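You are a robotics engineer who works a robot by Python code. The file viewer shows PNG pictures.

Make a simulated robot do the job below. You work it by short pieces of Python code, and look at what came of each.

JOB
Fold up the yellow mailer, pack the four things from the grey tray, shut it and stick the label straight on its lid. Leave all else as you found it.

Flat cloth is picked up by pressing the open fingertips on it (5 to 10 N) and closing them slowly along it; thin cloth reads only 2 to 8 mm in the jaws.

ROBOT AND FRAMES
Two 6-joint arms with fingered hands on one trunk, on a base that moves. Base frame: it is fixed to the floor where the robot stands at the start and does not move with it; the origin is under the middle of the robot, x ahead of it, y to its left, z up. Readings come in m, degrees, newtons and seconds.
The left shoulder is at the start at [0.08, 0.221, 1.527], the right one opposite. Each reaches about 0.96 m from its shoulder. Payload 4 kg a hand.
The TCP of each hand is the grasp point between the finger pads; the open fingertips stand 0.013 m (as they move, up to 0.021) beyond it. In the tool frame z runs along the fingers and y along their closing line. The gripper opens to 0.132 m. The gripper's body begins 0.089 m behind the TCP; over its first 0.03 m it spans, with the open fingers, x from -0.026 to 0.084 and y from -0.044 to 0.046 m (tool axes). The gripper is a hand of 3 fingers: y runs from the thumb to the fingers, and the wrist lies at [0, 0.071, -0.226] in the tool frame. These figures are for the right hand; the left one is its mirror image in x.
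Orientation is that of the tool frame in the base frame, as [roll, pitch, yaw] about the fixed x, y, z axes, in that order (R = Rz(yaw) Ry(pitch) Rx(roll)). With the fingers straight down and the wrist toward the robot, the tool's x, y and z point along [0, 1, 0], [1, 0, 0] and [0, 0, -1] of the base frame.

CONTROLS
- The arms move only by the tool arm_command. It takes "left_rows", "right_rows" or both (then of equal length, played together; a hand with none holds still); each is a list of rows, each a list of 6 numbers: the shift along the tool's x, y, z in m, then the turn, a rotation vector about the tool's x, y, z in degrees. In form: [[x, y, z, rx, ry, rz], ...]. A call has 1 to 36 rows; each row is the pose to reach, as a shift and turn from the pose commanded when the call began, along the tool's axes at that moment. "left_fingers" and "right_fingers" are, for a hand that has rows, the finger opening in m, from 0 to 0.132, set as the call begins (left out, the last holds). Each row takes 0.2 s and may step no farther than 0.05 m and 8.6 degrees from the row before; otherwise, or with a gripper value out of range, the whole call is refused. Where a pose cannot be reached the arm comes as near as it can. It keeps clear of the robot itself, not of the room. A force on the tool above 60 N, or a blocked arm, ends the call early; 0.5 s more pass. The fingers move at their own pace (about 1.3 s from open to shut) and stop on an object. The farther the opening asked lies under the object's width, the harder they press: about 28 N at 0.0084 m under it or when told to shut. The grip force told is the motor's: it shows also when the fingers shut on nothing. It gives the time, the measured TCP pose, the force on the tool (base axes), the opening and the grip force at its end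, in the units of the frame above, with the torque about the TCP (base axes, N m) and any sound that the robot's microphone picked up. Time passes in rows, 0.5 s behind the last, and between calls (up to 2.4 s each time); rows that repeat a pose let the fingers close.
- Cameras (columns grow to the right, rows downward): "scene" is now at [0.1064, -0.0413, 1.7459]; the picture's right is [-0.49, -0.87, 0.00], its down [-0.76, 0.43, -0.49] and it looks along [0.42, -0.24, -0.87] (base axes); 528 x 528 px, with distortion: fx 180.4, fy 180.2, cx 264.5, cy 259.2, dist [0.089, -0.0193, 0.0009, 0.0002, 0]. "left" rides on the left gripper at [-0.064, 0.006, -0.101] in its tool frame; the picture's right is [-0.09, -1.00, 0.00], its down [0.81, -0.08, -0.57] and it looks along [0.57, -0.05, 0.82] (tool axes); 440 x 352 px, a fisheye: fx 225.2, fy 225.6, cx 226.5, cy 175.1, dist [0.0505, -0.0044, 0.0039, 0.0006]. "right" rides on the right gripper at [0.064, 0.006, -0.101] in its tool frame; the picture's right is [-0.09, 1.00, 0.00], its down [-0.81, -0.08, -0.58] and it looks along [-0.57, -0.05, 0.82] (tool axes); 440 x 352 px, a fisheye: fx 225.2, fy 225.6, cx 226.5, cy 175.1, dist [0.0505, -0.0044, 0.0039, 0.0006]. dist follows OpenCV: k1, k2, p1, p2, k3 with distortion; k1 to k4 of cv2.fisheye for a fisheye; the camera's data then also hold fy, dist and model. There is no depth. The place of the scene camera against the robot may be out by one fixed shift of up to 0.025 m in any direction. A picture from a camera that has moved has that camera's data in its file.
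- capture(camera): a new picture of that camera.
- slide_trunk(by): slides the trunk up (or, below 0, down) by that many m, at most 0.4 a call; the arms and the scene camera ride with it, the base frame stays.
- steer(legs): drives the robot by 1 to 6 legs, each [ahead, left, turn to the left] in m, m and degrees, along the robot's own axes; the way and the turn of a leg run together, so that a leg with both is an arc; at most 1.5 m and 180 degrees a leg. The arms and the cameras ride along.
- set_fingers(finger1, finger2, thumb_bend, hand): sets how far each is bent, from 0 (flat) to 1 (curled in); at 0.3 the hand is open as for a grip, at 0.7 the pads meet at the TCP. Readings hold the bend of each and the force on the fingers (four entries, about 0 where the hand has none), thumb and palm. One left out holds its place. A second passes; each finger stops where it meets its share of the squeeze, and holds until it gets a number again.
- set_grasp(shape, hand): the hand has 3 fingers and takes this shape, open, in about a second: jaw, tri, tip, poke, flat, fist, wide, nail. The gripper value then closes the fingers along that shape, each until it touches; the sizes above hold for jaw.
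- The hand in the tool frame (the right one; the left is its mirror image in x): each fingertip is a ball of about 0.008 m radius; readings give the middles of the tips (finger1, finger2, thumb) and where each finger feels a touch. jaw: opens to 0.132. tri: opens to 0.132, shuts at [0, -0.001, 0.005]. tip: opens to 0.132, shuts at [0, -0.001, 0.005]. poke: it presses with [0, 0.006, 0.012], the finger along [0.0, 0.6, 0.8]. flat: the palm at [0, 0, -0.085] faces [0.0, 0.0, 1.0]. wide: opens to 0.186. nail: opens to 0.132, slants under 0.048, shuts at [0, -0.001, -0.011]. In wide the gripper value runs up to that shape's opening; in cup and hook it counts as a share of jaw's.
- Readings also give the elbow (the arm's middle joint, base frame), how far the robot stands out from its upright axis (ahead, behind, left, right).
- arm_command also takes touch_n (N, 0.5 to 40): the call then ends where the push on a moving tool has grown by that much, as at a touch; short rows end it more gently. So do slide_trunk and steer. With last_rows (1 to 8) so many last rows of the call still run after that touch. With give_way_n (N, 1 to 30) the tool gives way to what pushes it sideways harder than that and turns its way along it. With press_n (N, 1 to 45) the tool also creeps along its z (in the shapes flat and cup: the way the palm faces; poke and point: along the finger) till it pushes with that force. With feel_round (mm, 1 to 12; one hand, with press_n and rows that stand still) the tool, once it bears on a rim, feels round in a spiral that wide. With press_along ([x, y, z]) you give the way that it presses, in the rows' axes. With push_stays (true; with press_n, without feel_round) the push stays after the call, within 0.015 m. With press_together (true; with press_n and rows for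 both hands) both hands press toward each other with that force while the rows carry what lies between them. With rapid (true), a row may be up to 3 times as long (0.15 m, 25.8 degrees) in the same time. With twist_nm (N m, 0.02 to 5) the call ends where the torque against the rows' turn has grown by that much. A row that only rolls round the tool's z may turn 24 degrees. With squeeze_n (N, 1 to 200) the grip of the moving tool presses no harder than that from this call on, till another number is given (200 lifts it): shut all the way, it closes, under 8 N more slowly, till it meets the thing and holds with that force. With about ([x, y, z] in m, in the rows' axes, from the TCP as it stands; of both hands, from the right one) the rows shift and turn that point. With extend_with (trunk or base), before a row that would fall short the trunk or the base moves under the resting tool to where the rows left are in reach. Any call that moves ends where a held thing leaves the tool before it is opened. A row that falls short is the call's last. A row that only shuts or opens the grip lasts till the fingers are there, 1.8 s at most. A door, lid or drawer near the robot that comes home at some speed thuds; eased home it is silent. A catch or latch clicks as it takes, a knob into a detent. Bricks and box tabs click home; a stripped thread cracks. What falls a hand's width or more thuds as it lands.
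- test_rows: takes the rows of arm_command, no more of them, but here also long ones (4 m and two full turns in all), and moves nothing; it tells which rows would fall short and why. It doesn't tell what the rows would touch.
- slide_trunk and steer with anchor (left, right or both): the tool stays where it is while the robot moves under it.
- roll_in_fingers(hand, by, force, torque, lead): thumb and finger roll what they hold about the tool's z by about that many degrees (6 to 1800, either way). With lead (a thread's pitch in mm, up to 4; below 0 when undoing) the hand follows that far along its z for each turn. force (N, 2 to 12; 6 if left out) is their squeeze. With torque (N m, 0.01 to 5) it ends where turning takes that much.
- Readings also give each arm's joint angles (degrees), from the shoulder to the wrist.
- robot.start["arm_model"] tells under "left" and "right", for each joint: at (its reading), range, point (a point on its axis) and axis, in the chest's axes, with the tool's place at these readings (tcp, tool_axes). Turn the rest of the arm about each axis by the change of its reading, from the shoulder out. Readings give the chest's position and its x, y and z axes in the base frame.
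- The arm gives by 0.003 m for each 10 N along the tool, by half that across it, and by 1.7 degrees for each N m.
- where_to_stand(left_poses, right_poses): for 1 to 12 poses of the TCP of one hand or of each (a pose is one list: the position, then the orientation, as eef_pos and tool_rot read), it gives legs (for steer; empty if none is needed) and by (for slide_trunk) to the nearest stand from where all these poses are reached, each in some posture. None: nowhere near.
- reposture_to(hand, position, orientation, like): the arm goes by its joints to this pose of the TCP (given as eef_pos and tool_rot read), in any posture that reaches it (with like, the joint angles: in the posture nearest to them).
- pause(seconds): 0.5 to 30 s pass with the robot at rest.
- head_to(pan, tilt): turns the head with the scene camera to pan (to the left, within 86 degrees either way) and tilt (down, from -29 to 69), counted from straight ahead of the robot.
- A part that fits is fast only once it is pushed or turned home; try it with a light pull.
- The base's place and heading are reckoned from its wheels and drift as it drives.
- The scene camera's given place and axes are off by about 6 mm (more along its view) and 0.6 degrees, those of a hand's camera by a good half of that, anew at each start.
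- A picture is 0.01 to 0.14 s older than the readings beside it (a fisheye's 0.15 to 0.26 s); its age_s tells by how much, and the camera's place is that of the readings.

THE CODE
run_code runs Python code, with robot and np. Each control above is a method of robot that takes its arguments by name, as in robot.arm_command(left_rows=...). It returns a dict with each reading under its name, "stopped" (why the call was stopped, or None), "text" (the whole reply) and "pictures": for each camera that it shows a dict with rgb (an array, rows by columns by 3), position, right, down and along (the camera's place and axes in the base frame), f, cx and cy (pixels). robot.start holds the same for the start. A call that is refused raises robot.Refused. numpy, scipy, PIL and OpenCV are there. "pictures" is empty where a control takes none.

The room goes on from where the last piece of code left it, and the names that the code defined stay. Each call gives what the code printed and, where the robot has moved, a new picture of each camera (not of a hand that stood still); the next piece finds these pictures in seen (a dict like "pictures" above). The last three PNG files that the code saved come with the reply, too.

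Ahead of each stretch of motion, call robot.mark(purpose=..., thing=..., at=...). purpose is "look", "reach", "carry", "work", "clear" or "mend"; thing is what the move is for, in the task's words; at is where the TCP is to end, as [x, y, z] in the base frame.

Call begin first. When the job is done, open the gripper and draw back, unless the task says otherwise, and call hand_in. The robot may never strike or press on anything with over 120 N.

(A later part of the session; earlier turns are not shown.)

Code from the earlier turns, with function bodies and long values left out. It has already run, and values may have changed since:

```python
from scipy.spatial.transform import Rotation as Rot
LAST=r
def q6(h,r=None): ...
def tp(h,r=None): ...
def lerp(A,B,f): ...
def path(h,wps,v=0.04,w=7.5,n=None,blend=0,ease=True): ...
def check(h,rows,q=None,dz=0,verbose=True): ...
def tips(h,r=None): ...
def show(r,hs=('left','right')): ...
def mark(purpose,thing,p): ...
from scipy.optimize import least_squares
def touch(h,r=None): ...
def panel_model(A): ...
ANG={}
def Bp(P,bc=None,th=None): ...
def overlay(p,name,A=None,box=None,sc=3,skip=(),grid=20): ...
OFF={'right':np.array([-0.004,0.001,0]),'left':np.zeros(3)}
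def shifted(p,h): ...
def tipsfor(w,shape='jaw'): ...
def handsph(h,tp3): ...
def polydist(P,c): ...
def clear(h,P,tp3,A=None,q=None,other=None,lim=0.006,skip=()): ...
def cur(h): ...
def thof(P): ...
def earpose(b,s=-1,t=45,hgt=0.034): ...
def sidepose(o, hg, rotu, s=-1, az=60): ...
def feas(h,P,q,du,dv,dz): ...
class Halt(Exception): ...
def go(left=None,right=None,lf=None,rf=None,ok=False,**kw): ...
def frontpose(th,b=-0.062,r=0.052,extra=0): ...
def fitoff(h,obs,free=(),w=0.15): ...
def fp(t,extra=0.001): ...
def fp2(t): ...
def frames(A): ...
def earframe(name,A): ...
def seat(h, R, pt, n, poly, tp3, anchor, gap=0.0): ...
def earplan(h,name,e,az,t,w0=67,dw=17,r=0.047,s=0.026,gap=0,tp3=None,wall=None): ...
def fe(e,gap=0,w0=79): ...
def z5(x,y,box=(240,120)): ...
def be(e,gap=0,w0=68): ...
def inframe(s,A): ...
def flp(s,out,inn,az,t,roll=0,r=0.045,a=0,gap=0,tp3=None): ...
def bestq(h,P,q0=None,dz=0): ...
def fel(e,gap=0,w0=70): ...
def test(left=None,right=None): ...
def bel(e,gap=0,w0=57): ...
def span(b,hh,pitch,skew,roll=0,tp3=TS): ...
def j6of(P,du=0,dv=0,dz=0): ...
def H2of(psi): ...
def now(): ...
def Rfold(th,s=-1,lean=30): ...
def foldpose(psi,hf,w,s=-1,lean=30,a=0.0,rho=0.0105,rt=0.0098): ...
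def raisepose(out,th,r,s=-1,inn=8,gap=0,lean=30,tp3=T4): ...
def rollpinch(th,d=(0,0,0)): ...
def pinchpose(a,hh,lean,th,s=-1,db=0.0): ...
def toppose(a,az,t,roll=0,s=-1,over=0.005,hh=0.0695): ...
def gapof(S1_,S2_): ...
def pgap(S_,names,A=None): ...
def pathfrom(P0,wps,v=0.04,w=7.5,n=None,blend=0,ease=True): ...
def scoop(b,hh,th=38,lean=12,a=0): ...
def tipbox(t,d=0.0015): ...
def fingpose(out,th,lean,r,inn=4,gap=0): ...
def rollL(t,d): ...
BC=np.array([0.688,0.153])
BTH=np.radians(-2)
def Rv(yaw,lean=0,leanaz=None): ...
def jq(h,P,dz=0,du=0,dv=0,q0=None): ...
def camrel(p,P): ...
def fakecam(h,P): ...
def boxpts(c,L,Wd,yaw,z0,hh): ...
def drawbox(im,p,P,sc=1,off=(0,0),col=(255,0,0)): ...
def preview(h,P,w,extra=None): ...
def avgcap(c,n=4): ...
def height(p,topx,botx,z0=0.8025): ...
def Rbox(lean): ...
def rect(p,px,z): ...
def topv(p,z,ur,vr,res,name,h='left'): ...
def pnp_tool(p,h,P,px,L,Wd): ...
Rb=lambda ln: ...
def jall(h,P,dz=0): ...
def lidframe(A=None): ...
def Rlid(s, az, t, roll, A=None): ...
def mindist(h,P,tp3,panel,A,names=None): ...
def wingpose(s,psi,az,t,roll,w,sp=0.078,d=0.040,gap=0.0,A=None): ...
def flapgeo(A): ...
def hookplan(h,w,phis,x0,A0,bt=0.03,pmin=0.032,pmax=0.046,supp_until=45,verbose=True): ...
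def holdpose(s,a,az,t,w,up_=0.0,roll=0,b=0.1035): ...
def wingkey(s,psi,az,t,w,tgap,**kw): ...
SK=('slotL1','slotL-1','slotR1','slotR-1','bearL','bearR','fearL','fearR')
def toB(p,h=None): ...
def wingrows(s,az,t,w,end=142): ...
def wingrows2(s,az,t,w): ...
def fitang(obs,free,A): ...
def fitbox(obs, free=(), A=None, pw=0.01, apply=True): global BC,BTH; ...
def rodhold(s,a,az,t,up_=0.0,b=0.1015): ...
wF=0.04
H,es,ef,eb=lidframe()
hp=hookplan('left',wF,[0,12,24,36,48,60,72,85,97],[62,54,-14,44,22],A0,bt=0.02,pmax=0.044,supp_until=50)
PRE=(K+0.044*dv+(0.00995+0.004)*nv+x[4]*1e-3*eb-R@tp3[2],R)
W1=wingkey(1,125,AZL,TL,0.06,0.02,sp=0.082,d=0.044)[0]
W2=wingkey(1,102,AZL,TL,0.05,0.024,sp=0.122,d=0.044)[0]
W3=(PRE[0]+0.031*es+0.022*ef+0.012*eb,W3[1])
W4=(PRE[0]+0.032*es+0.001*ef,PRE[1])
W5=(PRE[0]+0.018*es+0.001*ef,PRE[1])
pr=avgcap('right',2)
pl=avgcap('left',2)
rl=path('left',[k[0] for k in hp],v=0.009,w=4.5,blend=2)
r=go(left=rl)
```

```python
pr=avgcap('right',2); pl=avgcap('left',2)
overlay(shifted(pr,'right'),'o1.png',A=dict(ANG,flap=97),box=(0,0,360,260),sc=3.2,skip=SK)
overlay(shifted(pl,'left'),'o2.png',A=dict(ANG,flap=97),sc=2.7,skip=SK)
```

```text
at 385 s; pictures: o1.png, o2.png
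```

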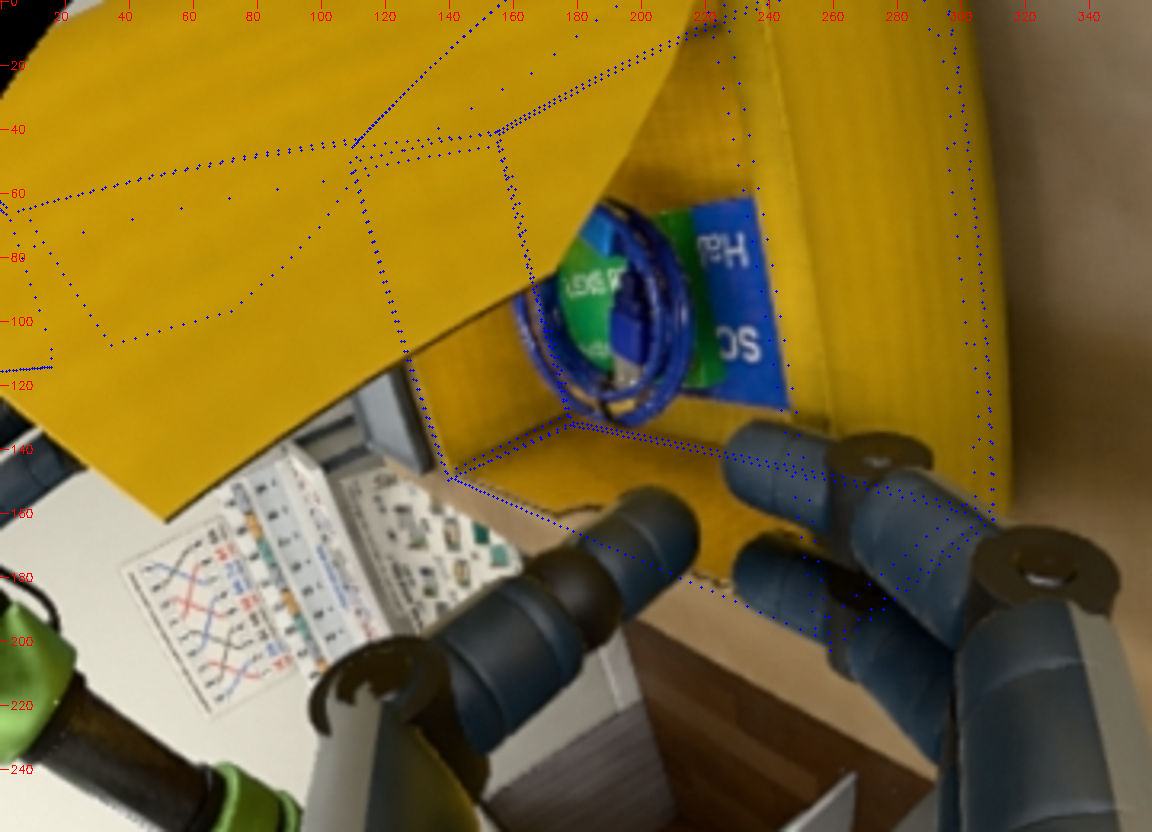

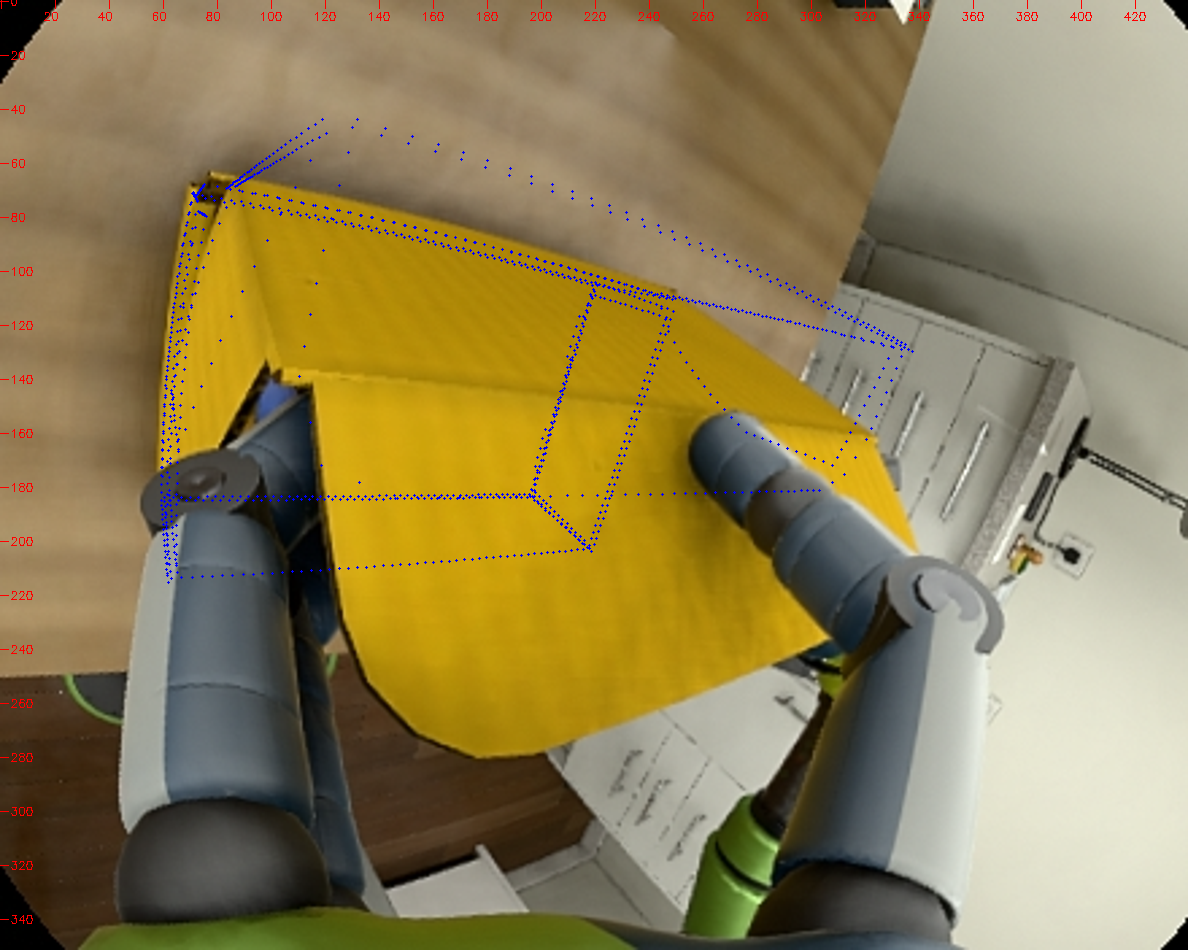

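```python
obs=[(pl,'left',('lid',3),(103,137)),(pl,'left',('lid',2),(324,161)),(pl,'left',('flap',0),(115.5,142)),(pl,'left',('flap',6),(153,270)),(pl,'left',('flap',5),(176,280)),(pl,'left',('back',3),(77,65)),(pl,'left',('back',2),(249,107)),
     (pr,'right',('wingR',6),(52,162.5)),(pr,'right',('wingR',5),(171,86)),(pr,'right',(-0.0675,0.1045,0.0622),(140,148))]
ANG.update(lid=15,flap=35)
fitbox(obs,('back','lid','flap','wingR'),pw=0.5)
overlay(shifted(pr,'right'),'o1.png',box=(0,0,360,260),sc=3.2,skip=SK)
overlay(shifted(pl,'left'),'o2.png',sc=2.7,skip=SK)
H,es,ef,eb=lidframe(); K,dv,nv=flapgeo(ANG)
T_=tips('left')-OFF['left']
print('fingers s,f,b',np.round([(T_-H)@es,(T_-H)@ef,(T_-H)@eb],4).T.tolist(),'thumb p,n',(T_[2]-K)@dv,(T_[2]-K)@nv)
print(clear('left',tp('left'),np.array(LAST['left_fingertips']),lim=0.01),clear('right',tp('right'),np.array(LAST['right_fingertips']),lim=0.02,skip=('outR','inR','fearR')))
```

```text
d [ 1.73 -2.19 -0.21] {'back': 84.1, 'lid': 16.4, 'flap': 34.7, 'wingR': 70.5} res [1.0, 3.3, -1.3, 3.2, 0.3, -2.0, -7.5, 0.2, 5.6, -2.5, 1.6, 1.6, 1.1, 3.3, 0.1, -1.6, -0.4, -0.1, 0.7, -0.1]
fingers s,f,b [[0.1096, 0.0071, 0.0628], [0.1126, 0.0279, 0.053], [0.1445, -0.0013, 0.013]] thumb p,n 0.013213744459554276 0.010721964039909927
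{'f1m-lid': -3, 'f1t-lid': -3, 'tht-lid': 8, 'f1m-flap': 3, 'thm-flap': 5, 'f1t-flap': 9, 'f1p-flap': 7, 'tht-flap': 3, 'f2p-flap': 8, 'f1m-wingL': 0} {'f2m-front': 10, 'f2t-front': 12}
at 385 s; pictures: o1.png, o2.png
```

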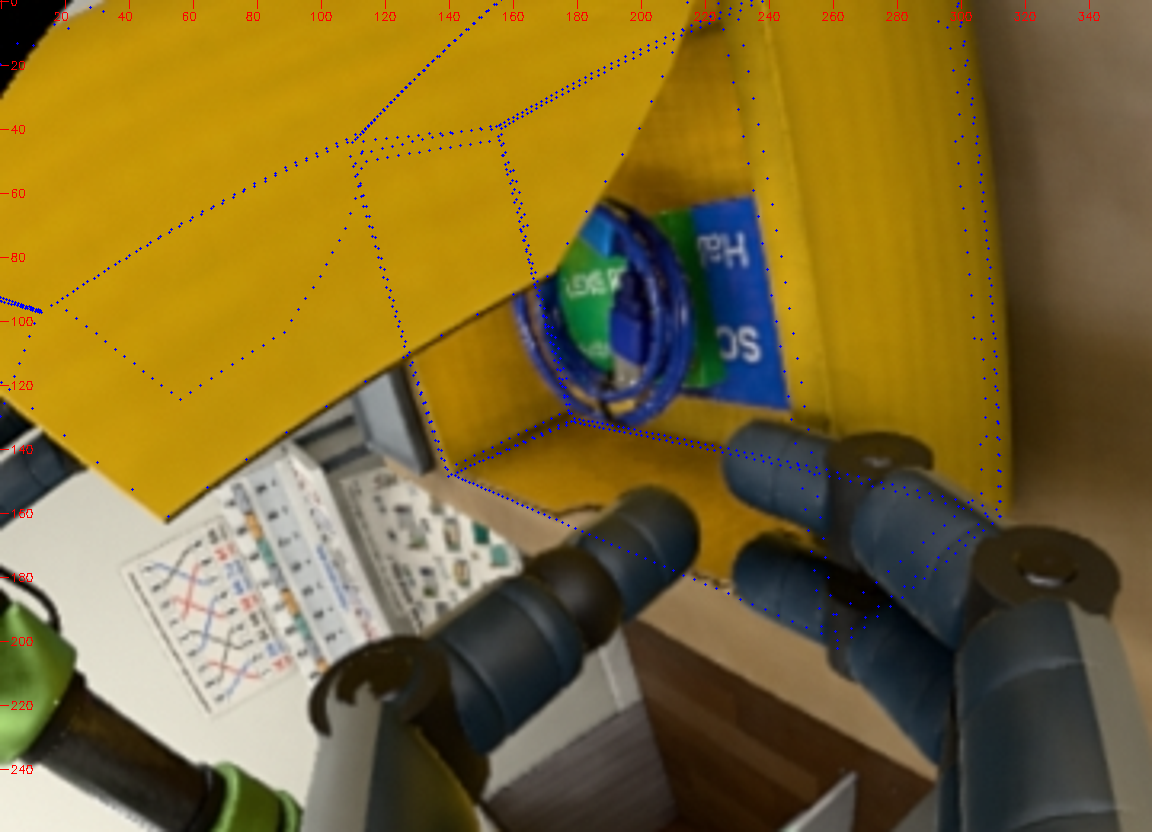

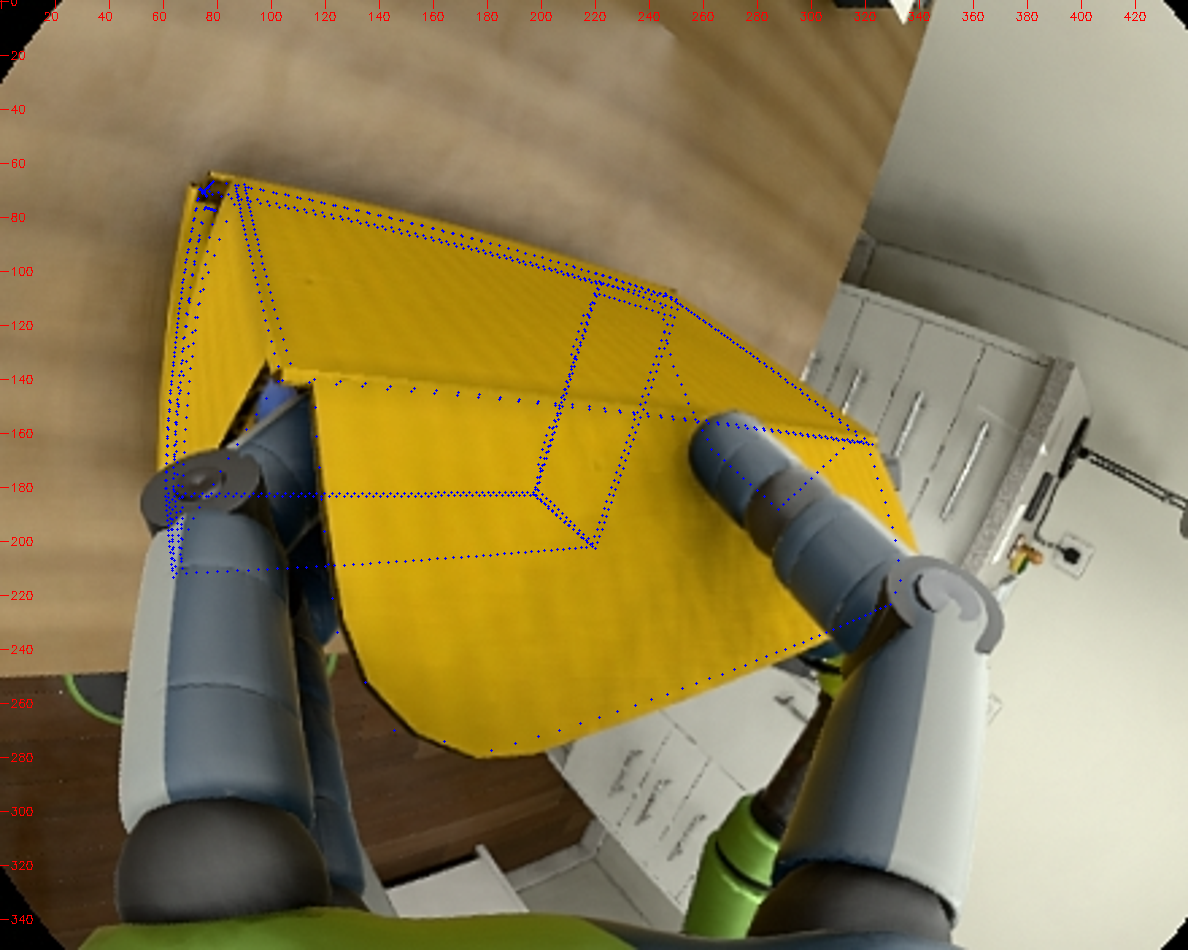

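```python
def lidparams(h,P,A):
    s=1 if h=='left' else -1
    o=least_squares(lambda x:Rot.from_matrix(Rlid(s,*x,A).T@P[1]).as_rotvec(),[55,45,10]); return o.x
def hookplan2(h,w,keys,x0,A0,wreg=0.04,verbose=True):
    s=1 if h=='left' else -1; tp3=tipsfor(w); nm,c0,r0=handsph(h,tp3); nm=np.array(nm); out=[]; xp=np.array(x0,float)
    for ph,pmin,pmax,lid in keys:
        A=dict(A0,flap=ph,lid=lid); H,es,ef,eb=lidframe(A); K,dv,nv=flapgeo(A); M={k:Bp(v)+OFF[h] for k,v in panel_model(A).items() if k in('lid','flap','wingL','wingR','front','outL','outR')}
        K=K+OFF[h]; H=H+OFF[h]
        def mk(x):
            R=Rlid(s,x[0],x[1],x[2],A); return (K+x[3]*1e-3*dv+(0.0087+0.00125)*nv+x[4]*1e-3*eb-R@tp3[2],R)
        def f(x):
            p,R=mk(x); c=p+c0@R.T; F=p+tp3[:2]@R.T-H; i=np.argmin(F@ef); g=(F[i]@ef-0.0085)*1e3
            res=[2*g,0.3*max(0,0.095-F[i]@es)*1e3,max(0,pmin*1e3-x[3]),max(0,x[3]-pmax*1e3)]
            for k,Pn in M.items():
                d=(polydist(Pn,c)-r0-0.00125)*1e3; lim=np.where(np.isin(nm,['palm','wrist','cam']),10,-1.5 if k=='lid' else (0.5 if k=='flap' else 1))
                res.append(np.maximum(0,lim-d).max()*1.5)
            res+=list(wreg*(x[:3]-xp[:3]))+[0.02*(x[3]-xp[3]),0.2*(x[4]-xp[4])]
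            return np.array(res)
        o=least_squares(f,xp); xp=o.x; P=mk(xp); out.append((P,A,xp.copy()))
        if verbose:
            F=P[0]+tp3[:2]@P[1].T-H
            print(ph,xp.round(1),P[0].round(3),'fing',np.round([F@es,F@ef,F@eb],3).T.tolist(),'cost %.1f'%o.cost,jq(h,P),clear(h,P,tp3,A,lim=0.004,other=cur('right')))
    return out
x0=np.r_[lidparams('left',tp('left'),ANG),13,13]; print(x0.round(1),q6('left').round())
A1=dict(ANG)
hp2=hookplan2('left',wF,[(40,.018,.03,16),(48,.025,.035,16),(60,.028,.036,16),(72,.028,.036,16),(85,.028,.036,16),(98,.028,.036,16)],x0,A1)
```

```text
[78.  34.1 -8.8 13.  13. ] [  0.  10. 100.  69. -73. 111.]
40 [78.9 34.9 -7.5 18.  13. ] [0.73  0.186 0.996] fing [[0.115, 0.032, 0.053], [0.114, 0.009, 0.06]] cost 0.2 [  0.  11. 100.  70. -75. 110.] {'f2m-lid': -1, 'f2t-lid': -2, 'f2m-flap': 1, 'tht-flap': 2, 'f2m-wingL': 4}
48 [78.1 41.2  0.2 25.  13. ] [0.726 0.185 0.996] fing [[0.113, 0.032, 0.052], [0.113, 0.009, 0.057]] cost 0.3 [  2.  10.  97.  79. -79.  99.] {'f2m-lid': -1, 'f2t-lid': -2, 'f2m-flap': 1, 'tht-flap': 2, 'f2m-wingL': 1}
60 [66.6 45.  15.7 28.  11.7] [0.722 0.184 0.993] fing [[0.108, 0.032, 0.05], [0.113, 0.009, 0.055]] cost 0.5 [  2.   6.  99.  82. -76.  86.] {'f2m-lid': -1, 'f2t-lid': -2, 'f2m-flap': 1, 'tht-flap': 2, 'f2p-flap': 4, 'f2m-wingL': 1}
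72 [55.  48.9 28.8 28.  10.7] [0.721 0.183 0.989] fing [[0.103, 0.03, 0.05], [0.112, 0.009, 0.056]] cost 0.5 [  1.   2. 101.  84. -71.  73.] {'f2m-lid': -1, 'f2t-lid': -2, 'f2m-flap': 1, 'tht-flap': 2, 'f2p-flap': 3, 'f2m-wingL': 1}
85 [50.1 51.8 34.9 27.2  8. ] [0.72  0.18  0.983] fing [[0.097, 0.03, 0.048], [0.108, 0.009, 0.054]] cost 4.3 [  0.  -0. 101.  86. -69.  65.] {'f2m-lid': 0, 'f2t-lid': -1, 'f2m-flap': 0, 'tht-flap': 2, 'f2p-flap': 0, 'f1m-wingL': 4, 'f2m-wingL': 0}
98 [48.4 51.1 37.8 26.5  7.7] [0.72  0.181 0.977] fing [[0.092, 0.03, 0.049], [0.104, 0.01, 0.054]] cost 33.3 [ -0.  -1. 101.  84. -69.  63.] {'f2m-lid': 0, 'f2t-lid': -1, 'f1p-flap': 2, 'f2m-flap': -3, 'tht-flap': 2, 'f2p-flap': 0, 'f1m-wingL': 2, 'f1p-wingL': 4, 'f2m-wingL': -3, 'f2p-wingL': 4}
at 385 s; pictures: none, as the robot has not moved
```

```python
keys=[k[0] for k in hp2[:5]]+[lerp(hp2[4][0],hp2[5][0],0.6)]
rl=path('left',keys,v=0.006,w=5,blend=2); check('left',rl)
r=go(left=rl)
show(r,['right']); print(touch('left'))
```

```text
left rows 10 err 0.0000 margin 37 jump 6 q end [  0.  -1. 101.  85. -69.  64.]
t 387.7 stopped: None
  > left joints allow a turn about the tool's z of: [260.0, -70.0]
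  left p [0.718  0.1832 0.9801] z [ 0.63 -0.57 -0.53] y [ 0.2   0.78 -0.6 ] F [-0.8  1.6  5.6] w 0.0404 ff [7.0, 0.1, 0.0, 0.0, 10.1, 0.0] q [  0.  -1. 101.  84. -68.  65.]
     tips [[0.7351, 0.2041, 0.9698], [0.7182, 0.1979, 0.9542], [0.7148, 0.1568, 0.9962]]
t 387.7 stopped: None
  > left joints allow a turn about the tool's z of: [260.0, -70.0]
  right p [0.6595 0.0501 0.8848] z [ 0.09  0.73 -0.68] y [-0.07 -0.68 -0.73] F [ 0.7  0.2 25.2] w 0.005 ff [12.1, 13.0, 0.0, 0.1, 0.0, 0.1] q [ 11.  10.  76.  87. -96.  85.]
     tips [[0.671, 0.0465, 0.8742], [0.647, 0.0484, 0.8739], [0.6602, 0.061, 0.8902]]
[([0.744, 0.1988, 0.9675], [-0.0162, 0.0248, 0.0142]), None, ([0.7155, 0.1527, 0.9879], [0.0053, -0.0289, 0.0116])]
at 388 s; pictures: scene, left
```

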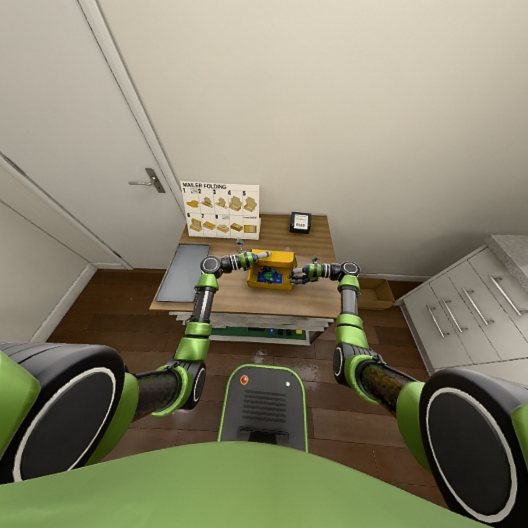

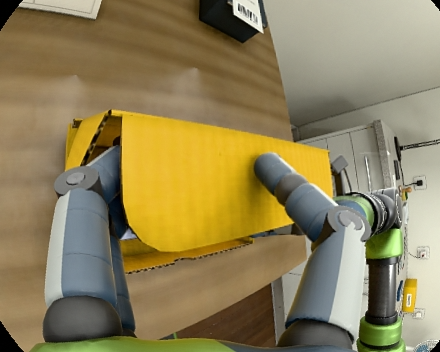

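```python
pr=avgcap('right',2); pl=avgcap('left',2)
overlay(shifted(pr,'right'),'o1.png',A=dict(ANG,flap=88),box=(0,0,360,260),sc=3.2,skip=SK)
overlay(shifted(pl,'left'),'o2.png',A=dict(ANG,flap=88),sc=2.7,skip=SK)
```

```text
at 388 s; pictures: o1.png, o2.png
```

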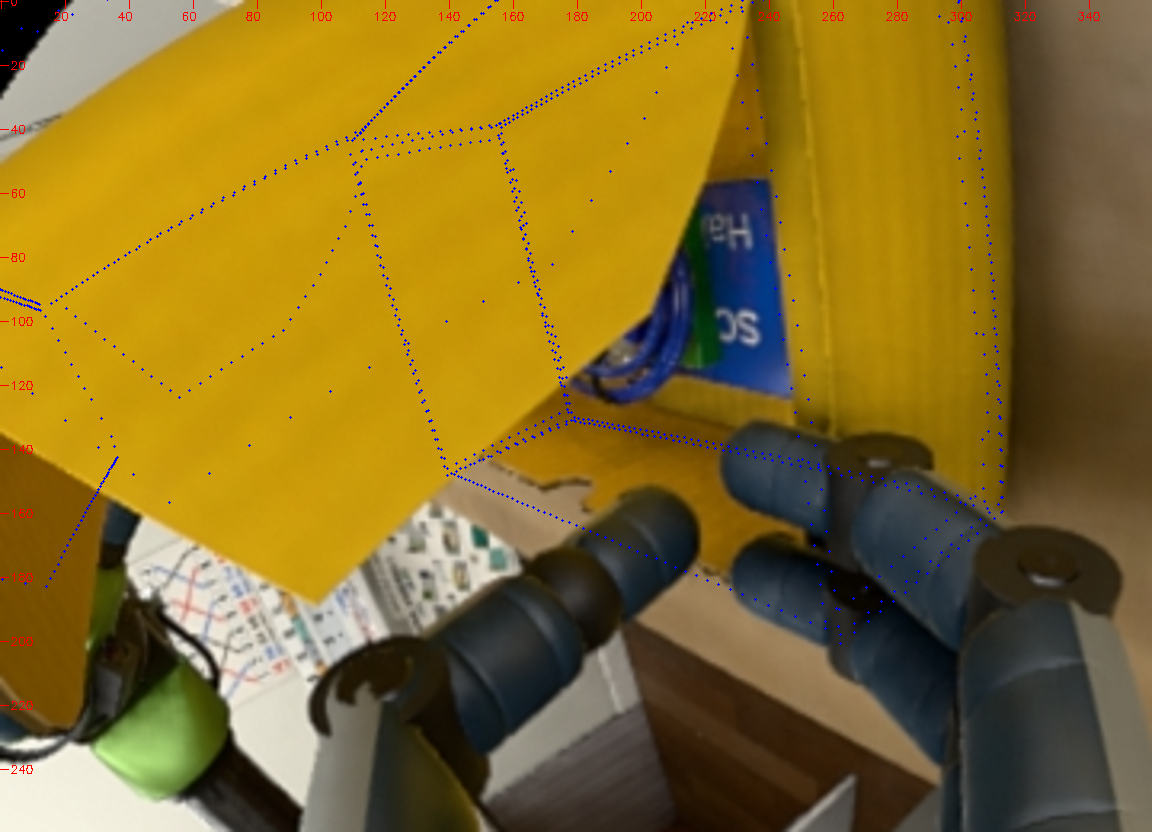

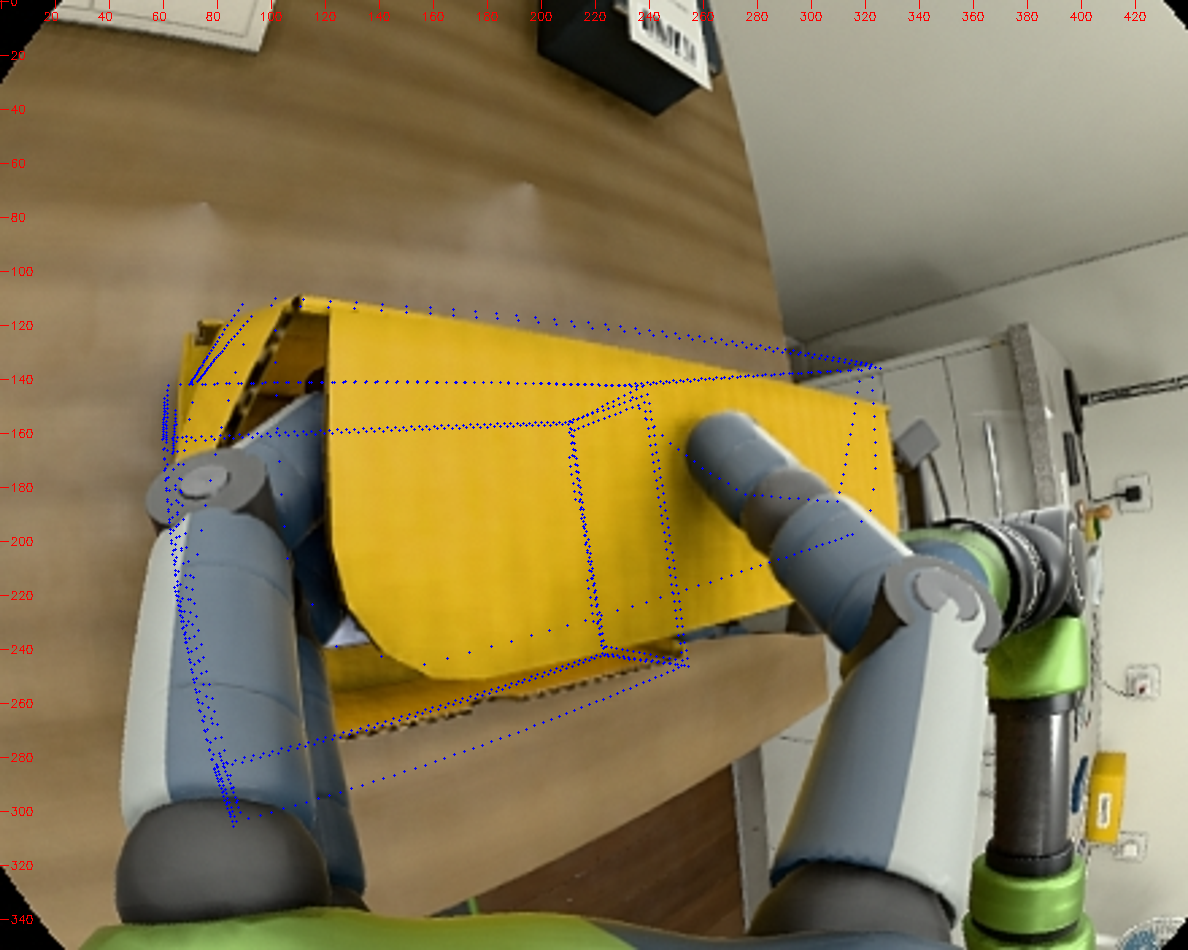

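```python
obs=[(pl,'left',('lid',3),(110,111)),(pl,'left',('lid',2),(329,150)),(pl,'left',('flap',0),(121.5,115)),(pl,'left',('flap',5),(162,251)),(pl,'left',('back',3),(74,119.5)),(pl,'left',(-0.0675,-0.1045,0.0622),(253,242)),(pl,'left',(-0.0675,0,0.0622),(180,261.5)),
     (pr,'right',('wingR',6),(99.5,188)),(pr,'right',('wingR',5),(202,97)),(pr,'right',(-0.0675,0,0.0622),(181,155))]
ANG.update(lid=25,flap=70)
fitbox(obs,('back','lid','flap','wingR'),pw=0.05)
print(BC,np.degrees(BTH))
overlay(shifted(pr,'right'),'o1.png',box=(0,0,360,260),sc=3.2,skip=SK)
overlay(shifted(pl,'left'),'o2.png',sc=2.7,skip=SK)
H,es,ef,eb=lidframe(); K,dv,nv=flapgeo(ANG)
T_=tips('left')-OFF['left']
print('fingers s,f,b',np.round([(T_-H)@es,(T_-H)@ef,(T_-H)@eb],4).T.tolist(),'thumb p,n',(T_[2]-K)@dv,(T_[2]-K)@nv)
print(clear('left',tp('left'),np.array(LAST['left_fingertips']),lim=0.01),clear('right',tp('right'),np.array(LAST['right_fingertips']),lim=0.02,skip=('outR','inR','fearR')))
```

```text
d [11.39 -4.99 -5.28] {'back': 87.4, 'lid': 20.2, 'flap': 77.3, 'wingR': 70.2} res [-1.0, 3.1, -0.7, 4.0, -1.2, -1.6, 2.2, -3.9, 1.0, 3.9, -1.0, 2.9, 3.9, 1.2, -0.3, -2.0, 1.1, 0.8, -6.2, -2.5]
[0.7046 0.1425] -3.871741568866103
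fingers s,f,b [[0.1126, 0.0106, 0.0636], [0.1027, 0.0309, 0.0563], [0.1429, 0.0189, 0.0149]] thumb p,n 0.02181056901099712 0.010848335623837196
{'f1m-lid': 2, 'f1t-lid': 0, 'f1m-flap': 0, 'thm-flap': 6, 'f1t-flap': 6, 'f1p-flap': 7, 'f2m-flap': 10, 'tht-flap': 3, 'f2p-flap': 9, 'f1m-wingL': 1, 'f2m-wingL': 8} {'f2m-front': 8, 'f2t-front': 9, 'thp-wingR': 19}
at 388 s; pictures: o1.png, o2.png
```

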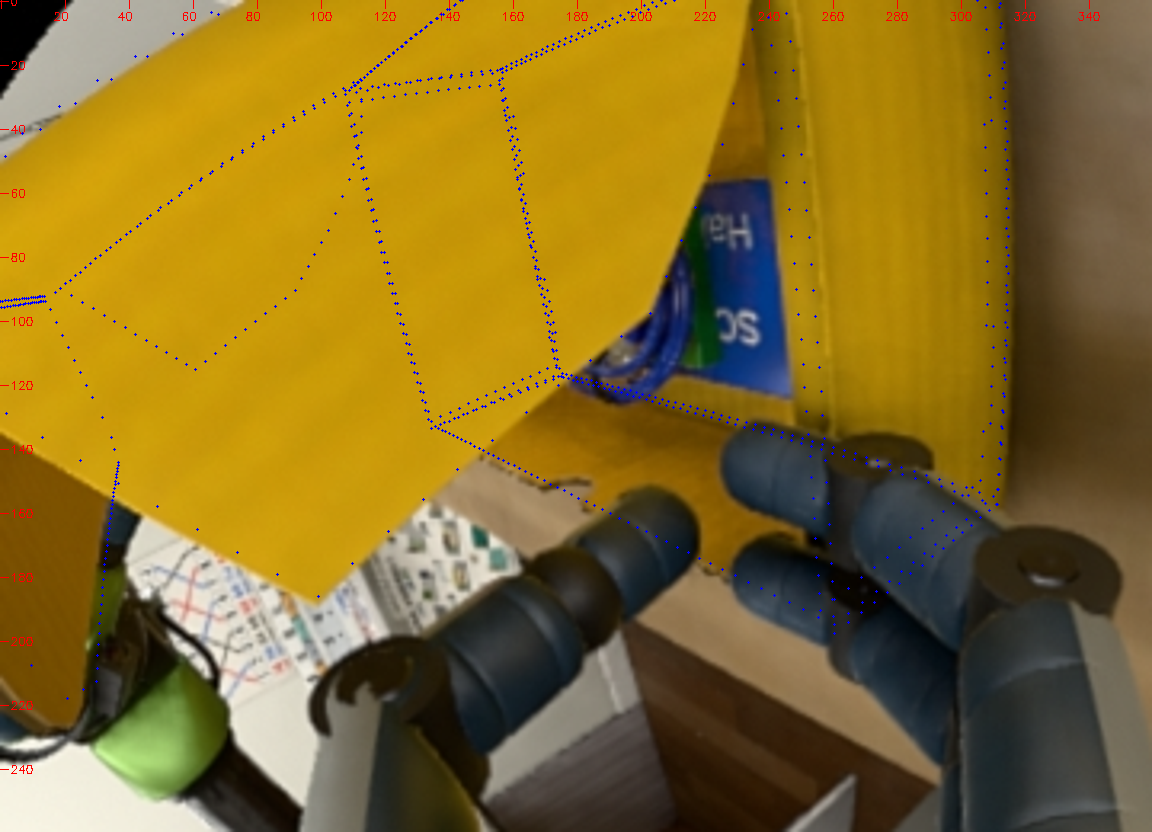

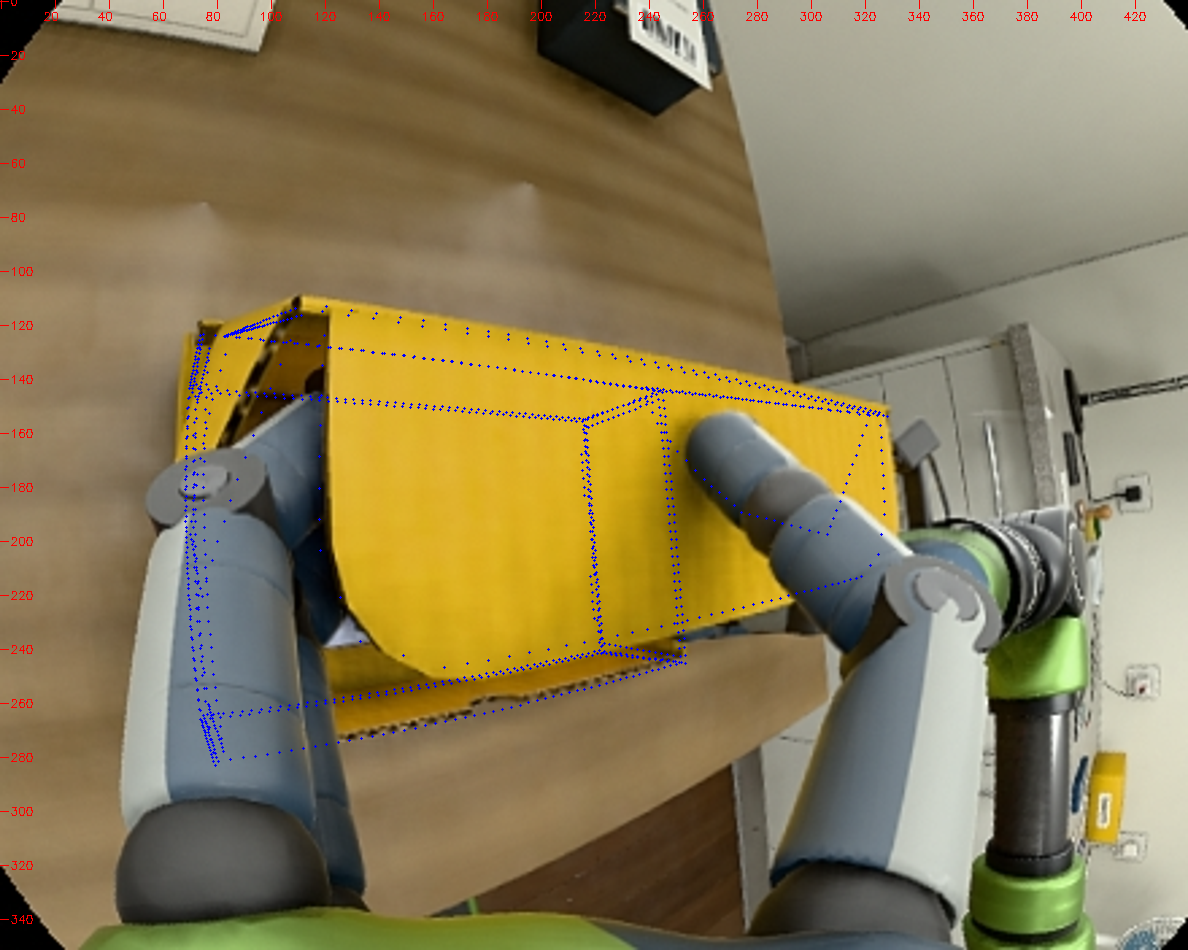

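```python
def hookplan3(h,w,keys,x0,A0,wreg=0.04,wb=0.2,wing=-1,verbose=True,gw=0.15):
    s=1 if h=='left' else -1; tp3=tipsfor(w); nm,c0,r0=handsph(h,tp3); nm=np.array(nm); out=[]; xp=np.array(x0,float)
    for ph,pmin,pmax,lid in keys:
        A=dict(A0,flap=ph,lid=lid); H,es,ef,eb=lidframe(A); K,dv,nv=flapgeo(A); M={k:Bp(v)+OFF[h] for k,v in panel_model(A).items() if k in('lid','flap','wingL','wingR','front','outL','outR')}
        K=K+OFF[h]; H=H+OFF[h]
        def mk(x):
            R=Rlid(s,x[0],x[1],x[2],A); return (K+x[3]*1e-3*dv+(0.0087+0.00125)*nv+x[4]*1e-3*eb-R@tp3[2],R)
        def f(x):
            p,R=mk(x); c=p+c0@R.T; F=p+tp3[:2]@R.T-H; i=np.argmin(F@ef); g=(F[i]@ef-0.0095)*1e3
            res=[2*min(g,0)+gw*g,max(0,pmin*1e3-x[3]),max(0,x[3]-pmax*1e3)]
            for k,Pn in M.items():
                d=(polydist(Pn,c)-r0-0.00125)*1e3; lim=np.where(np.isin(nm,['palm','wrist','cam']),10,-0.5 if k=='lid' else (np.where(np.isin(nm,['tht','thm']),0,3) if k=='flap' else wing))
                res.append(np.maximum(0,lim-d).max()*1.5)
            res+=list(wreg*(x[:3]-xp[:3]))+[0.05*(x[3]-xp[3]),wb*(x[4]-xp[4])]
            return np.array(res)
        o=least_squares(f,xp); xp=o.x; P=mk(xp); out.append((P,A,xp.copy()))
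        if verbose:
            F=P[0]+tp3[:2]@P[1].T-H
            print(ph,xp.round(1),P[0].round(3),'fing',np.round([F@es,F@ef,F@eb],3).T.tolist(),'cost %.1f'%o.cost,jq(h,P),clear(h,P,tp3,A,lim=0.004,other=cur('right')))
    return out
x0=np.r_[lidparams('left',tp('left'),ANG),22,15]; print(x0.round(1),tp('left')[0])
for w in (0.04,0.052,0.065):
    print('w',w); hp3=hookplan3('left',w,[(80,.022,.028,20),(90,.024,.03,20),(100,.025,.032,20)],x0,dict(ANG))
```

```text
[47.9 44.9 29.9 22.  15. ] [0.718  0.1832 0.9801]
w 0.04
80 [45.9 48.9 30.9 22.  14.8] [0.719 0.181 0.978] fing [[0.099, 0.031, 0.054], [0.108, 0.011, 0.062]] cost 0.0 [  0.  -2.  99.  89. -67.  59.] {'f2m-lid': 2, 'f2t-lid': 0, 'f2m-flap': 3, 'tht-flap': 2, 'f2m-wingL': -1}
90 [38.5 55.4 37.1 24.  13.2] [0.717 0.179 0.973] fing [[0.093, 0.031, 0.051], [0.105, 0.013, 0.061]] cost 0.3 [ -1.  -4.  97.  97. -63.  44.] {'f2t-lid': 3, 'f2m-flap': 3, 'tht-flap': 2, 'f2m-wingL': -1}
100 [28.9 64.8 43.8 24.9 10.9] [0.716 0.176 0.968] fing [[0.088, 0.029, 0.048], [0.103, 0.014, 0.059]] cost 0.6 [ -4.  -6.  91. 111. -59.  21.] {'f2t-lid': 4, 'f2m-flap': 3, 'tht-flap': 2, 'f2m-wingL': -1, 'f2p-wingL': 2}
w 0.052
80 [38.3 42.9 36.3 22.  12.5] [0.716 0.185 0.977] fing [[0.098, 0.036, 0.065], [0.107, 0.016, 0.074]] cost 0.7 [ -3.  -4. 105.  79. -60.  65.] {'f2m-flap': 3, 'tht-flap': 2, 'f2m-wingL': -1}
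90 [30.9 54.1 44.5 23.9  8.8] [0.716 0.181 0.972] fing [[0.09, 0.032, 0.06], [0.104, 0.015, 0.07]] cost 0.8 [ -4.  -7. 100.  94. -56.  41.] {'f2m-flap': 3, 'tht-flap': 2, 'f2m-wingL': -1}
100 [23.3 64.5 50.5 24.9  7. ] [0.717 0.179 0.967] fing [[0.085, 0.028, 0.058], [0.101, 0.015, 0.068]] cost 0.6 [ -7.  -8.  93. 109. -53.  16.] {'f2m-flap': 3, 'tht-flap': 2, 'f2m-wingL': -1}
w 0.065
80 [47.8 44.9 29.8 22.  14.9] [0.72  0.191 0.972] fing [[0.086, 0.034, 0.075], [0.094, 0.013, 0.083]] cost 55.1 [  1.  -1. 100.  85. -69.  64.] {'f2m-lid': 4, 'f2t-lid': 2, 'tht-flap': 2, 'f1m-wingL': -8, 'f2m-wingL': -8}
90 [47.9 44.8 30.  22.  15.2] [0.719 0.192 0.968] fing [[0.082, 0.036, 0.076], [0.091, 0.014, 0.083]] cost 57.8 [  1.  -1.  99.  85. -69.  63.] {'tht-flap': 2, 'f1m-wingL': -8, 'f2m-wingL': -8}
100 [47.9 44.7 30.1 22.  15.3] [0.719 0.192 0.964] fing [[0.079, 0.037, 0.076], [0.087, 0.016, 0.084]] cost 60.6 [  2.  -1.  99.  85. -70.  63.] {'tht-flap': 2, 'f1m-wingL': -8, 'f2m-wingL': -8}
at 388 s; pictures: none, as the robot has not moved
```

```python
hp3=hookplan3('left',0.04,[(80,.022,.028,20),(90,.024,.03,20),(100,.025,.032,20)],x0,dict(ANG),verbose=False)
rl=path('left',[k[0] for k in hp3],v=0.004,w=5,blend=2); check('left',rl); test(left=rl)
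r=go(left=rl)
show(r,['right']); print(touch('left'))
```

```text
left rows 7 err 0.0000 margin 47 jump 8 q end [ -4.  -6.  91. 111. -59.  21.]
every row is in reach
left fingertips at the last pose, as now bent (base frame): [[0.757, -0.062, 0.958], [0.745, -0.068, 0.939], [0.72, -0.097, 0.982]]
t 389.9 stopped: None
  > left joints allow a turn about the tool's z of: [280.0, -50.0]
  left p [0.7167 0.1764 0.9685] z [ 0.85 -0.5  -0.16] y [ 0.32  0.73 -0.6 ] F [-0.8  3.   5.8] w 0.0395 ff [0.0, 0.0, 0.0, 0.0, 6.2, 0.0] q [ -4.  -6.  91. 111. -60.  20.]
     tips [[0.7352, 0.2, 0.9607], [0.7253, 0.188, 0.9425], [0.7111, 0.1531, 0.985]]
t 389.9 stopped: None
  > left joints allow a turn about the tool's z of: [280.0, -50.0]
  right p [0.6593 0.0477 0.8848] z [ 0.09  0.73 -0.68] y [-0.07 -0.68 -0.73] F [ 0.3 -0.8 24.3] w 0.0045 ff [9.6, 15.6, 0.1, 0.0, 0.1, 0.0] q [ 11.  10.  76.  87. -96.  85.]
     tips [[0.6708, 0.0442, 0.8741], [0.6467, 0.046, 0.8739], [0.66, 0.0587, 0.8902]]
[None, None, ([0.7136, 0.1534, 0.9785], [0.004, -0.0239, 0.0074])]
at 390 s; pictures: scene, left
```

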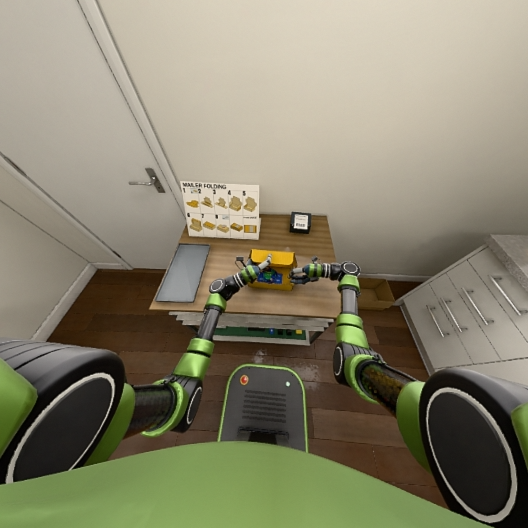

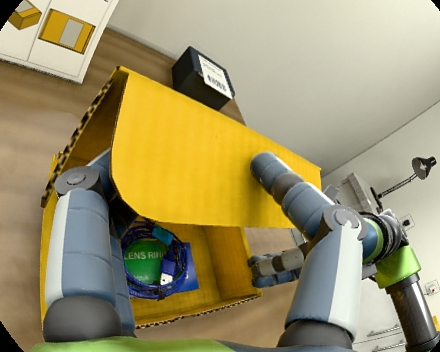

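```python
pr=avgcap('right',2); pl=avgcap('left',2)
overlay(shifted(pr,'right'),'o1.png',A=dict(ANG,flap=97),box=(0,0,360,260),sc=3.2,skip=SK)
overlay(shifted(pl,'left'),'o2.png',A=dict(ANG,flap=97),sc=2.7,skip=SK)
```

```text
at 390 s; pictures: o1.png, o2.png
```

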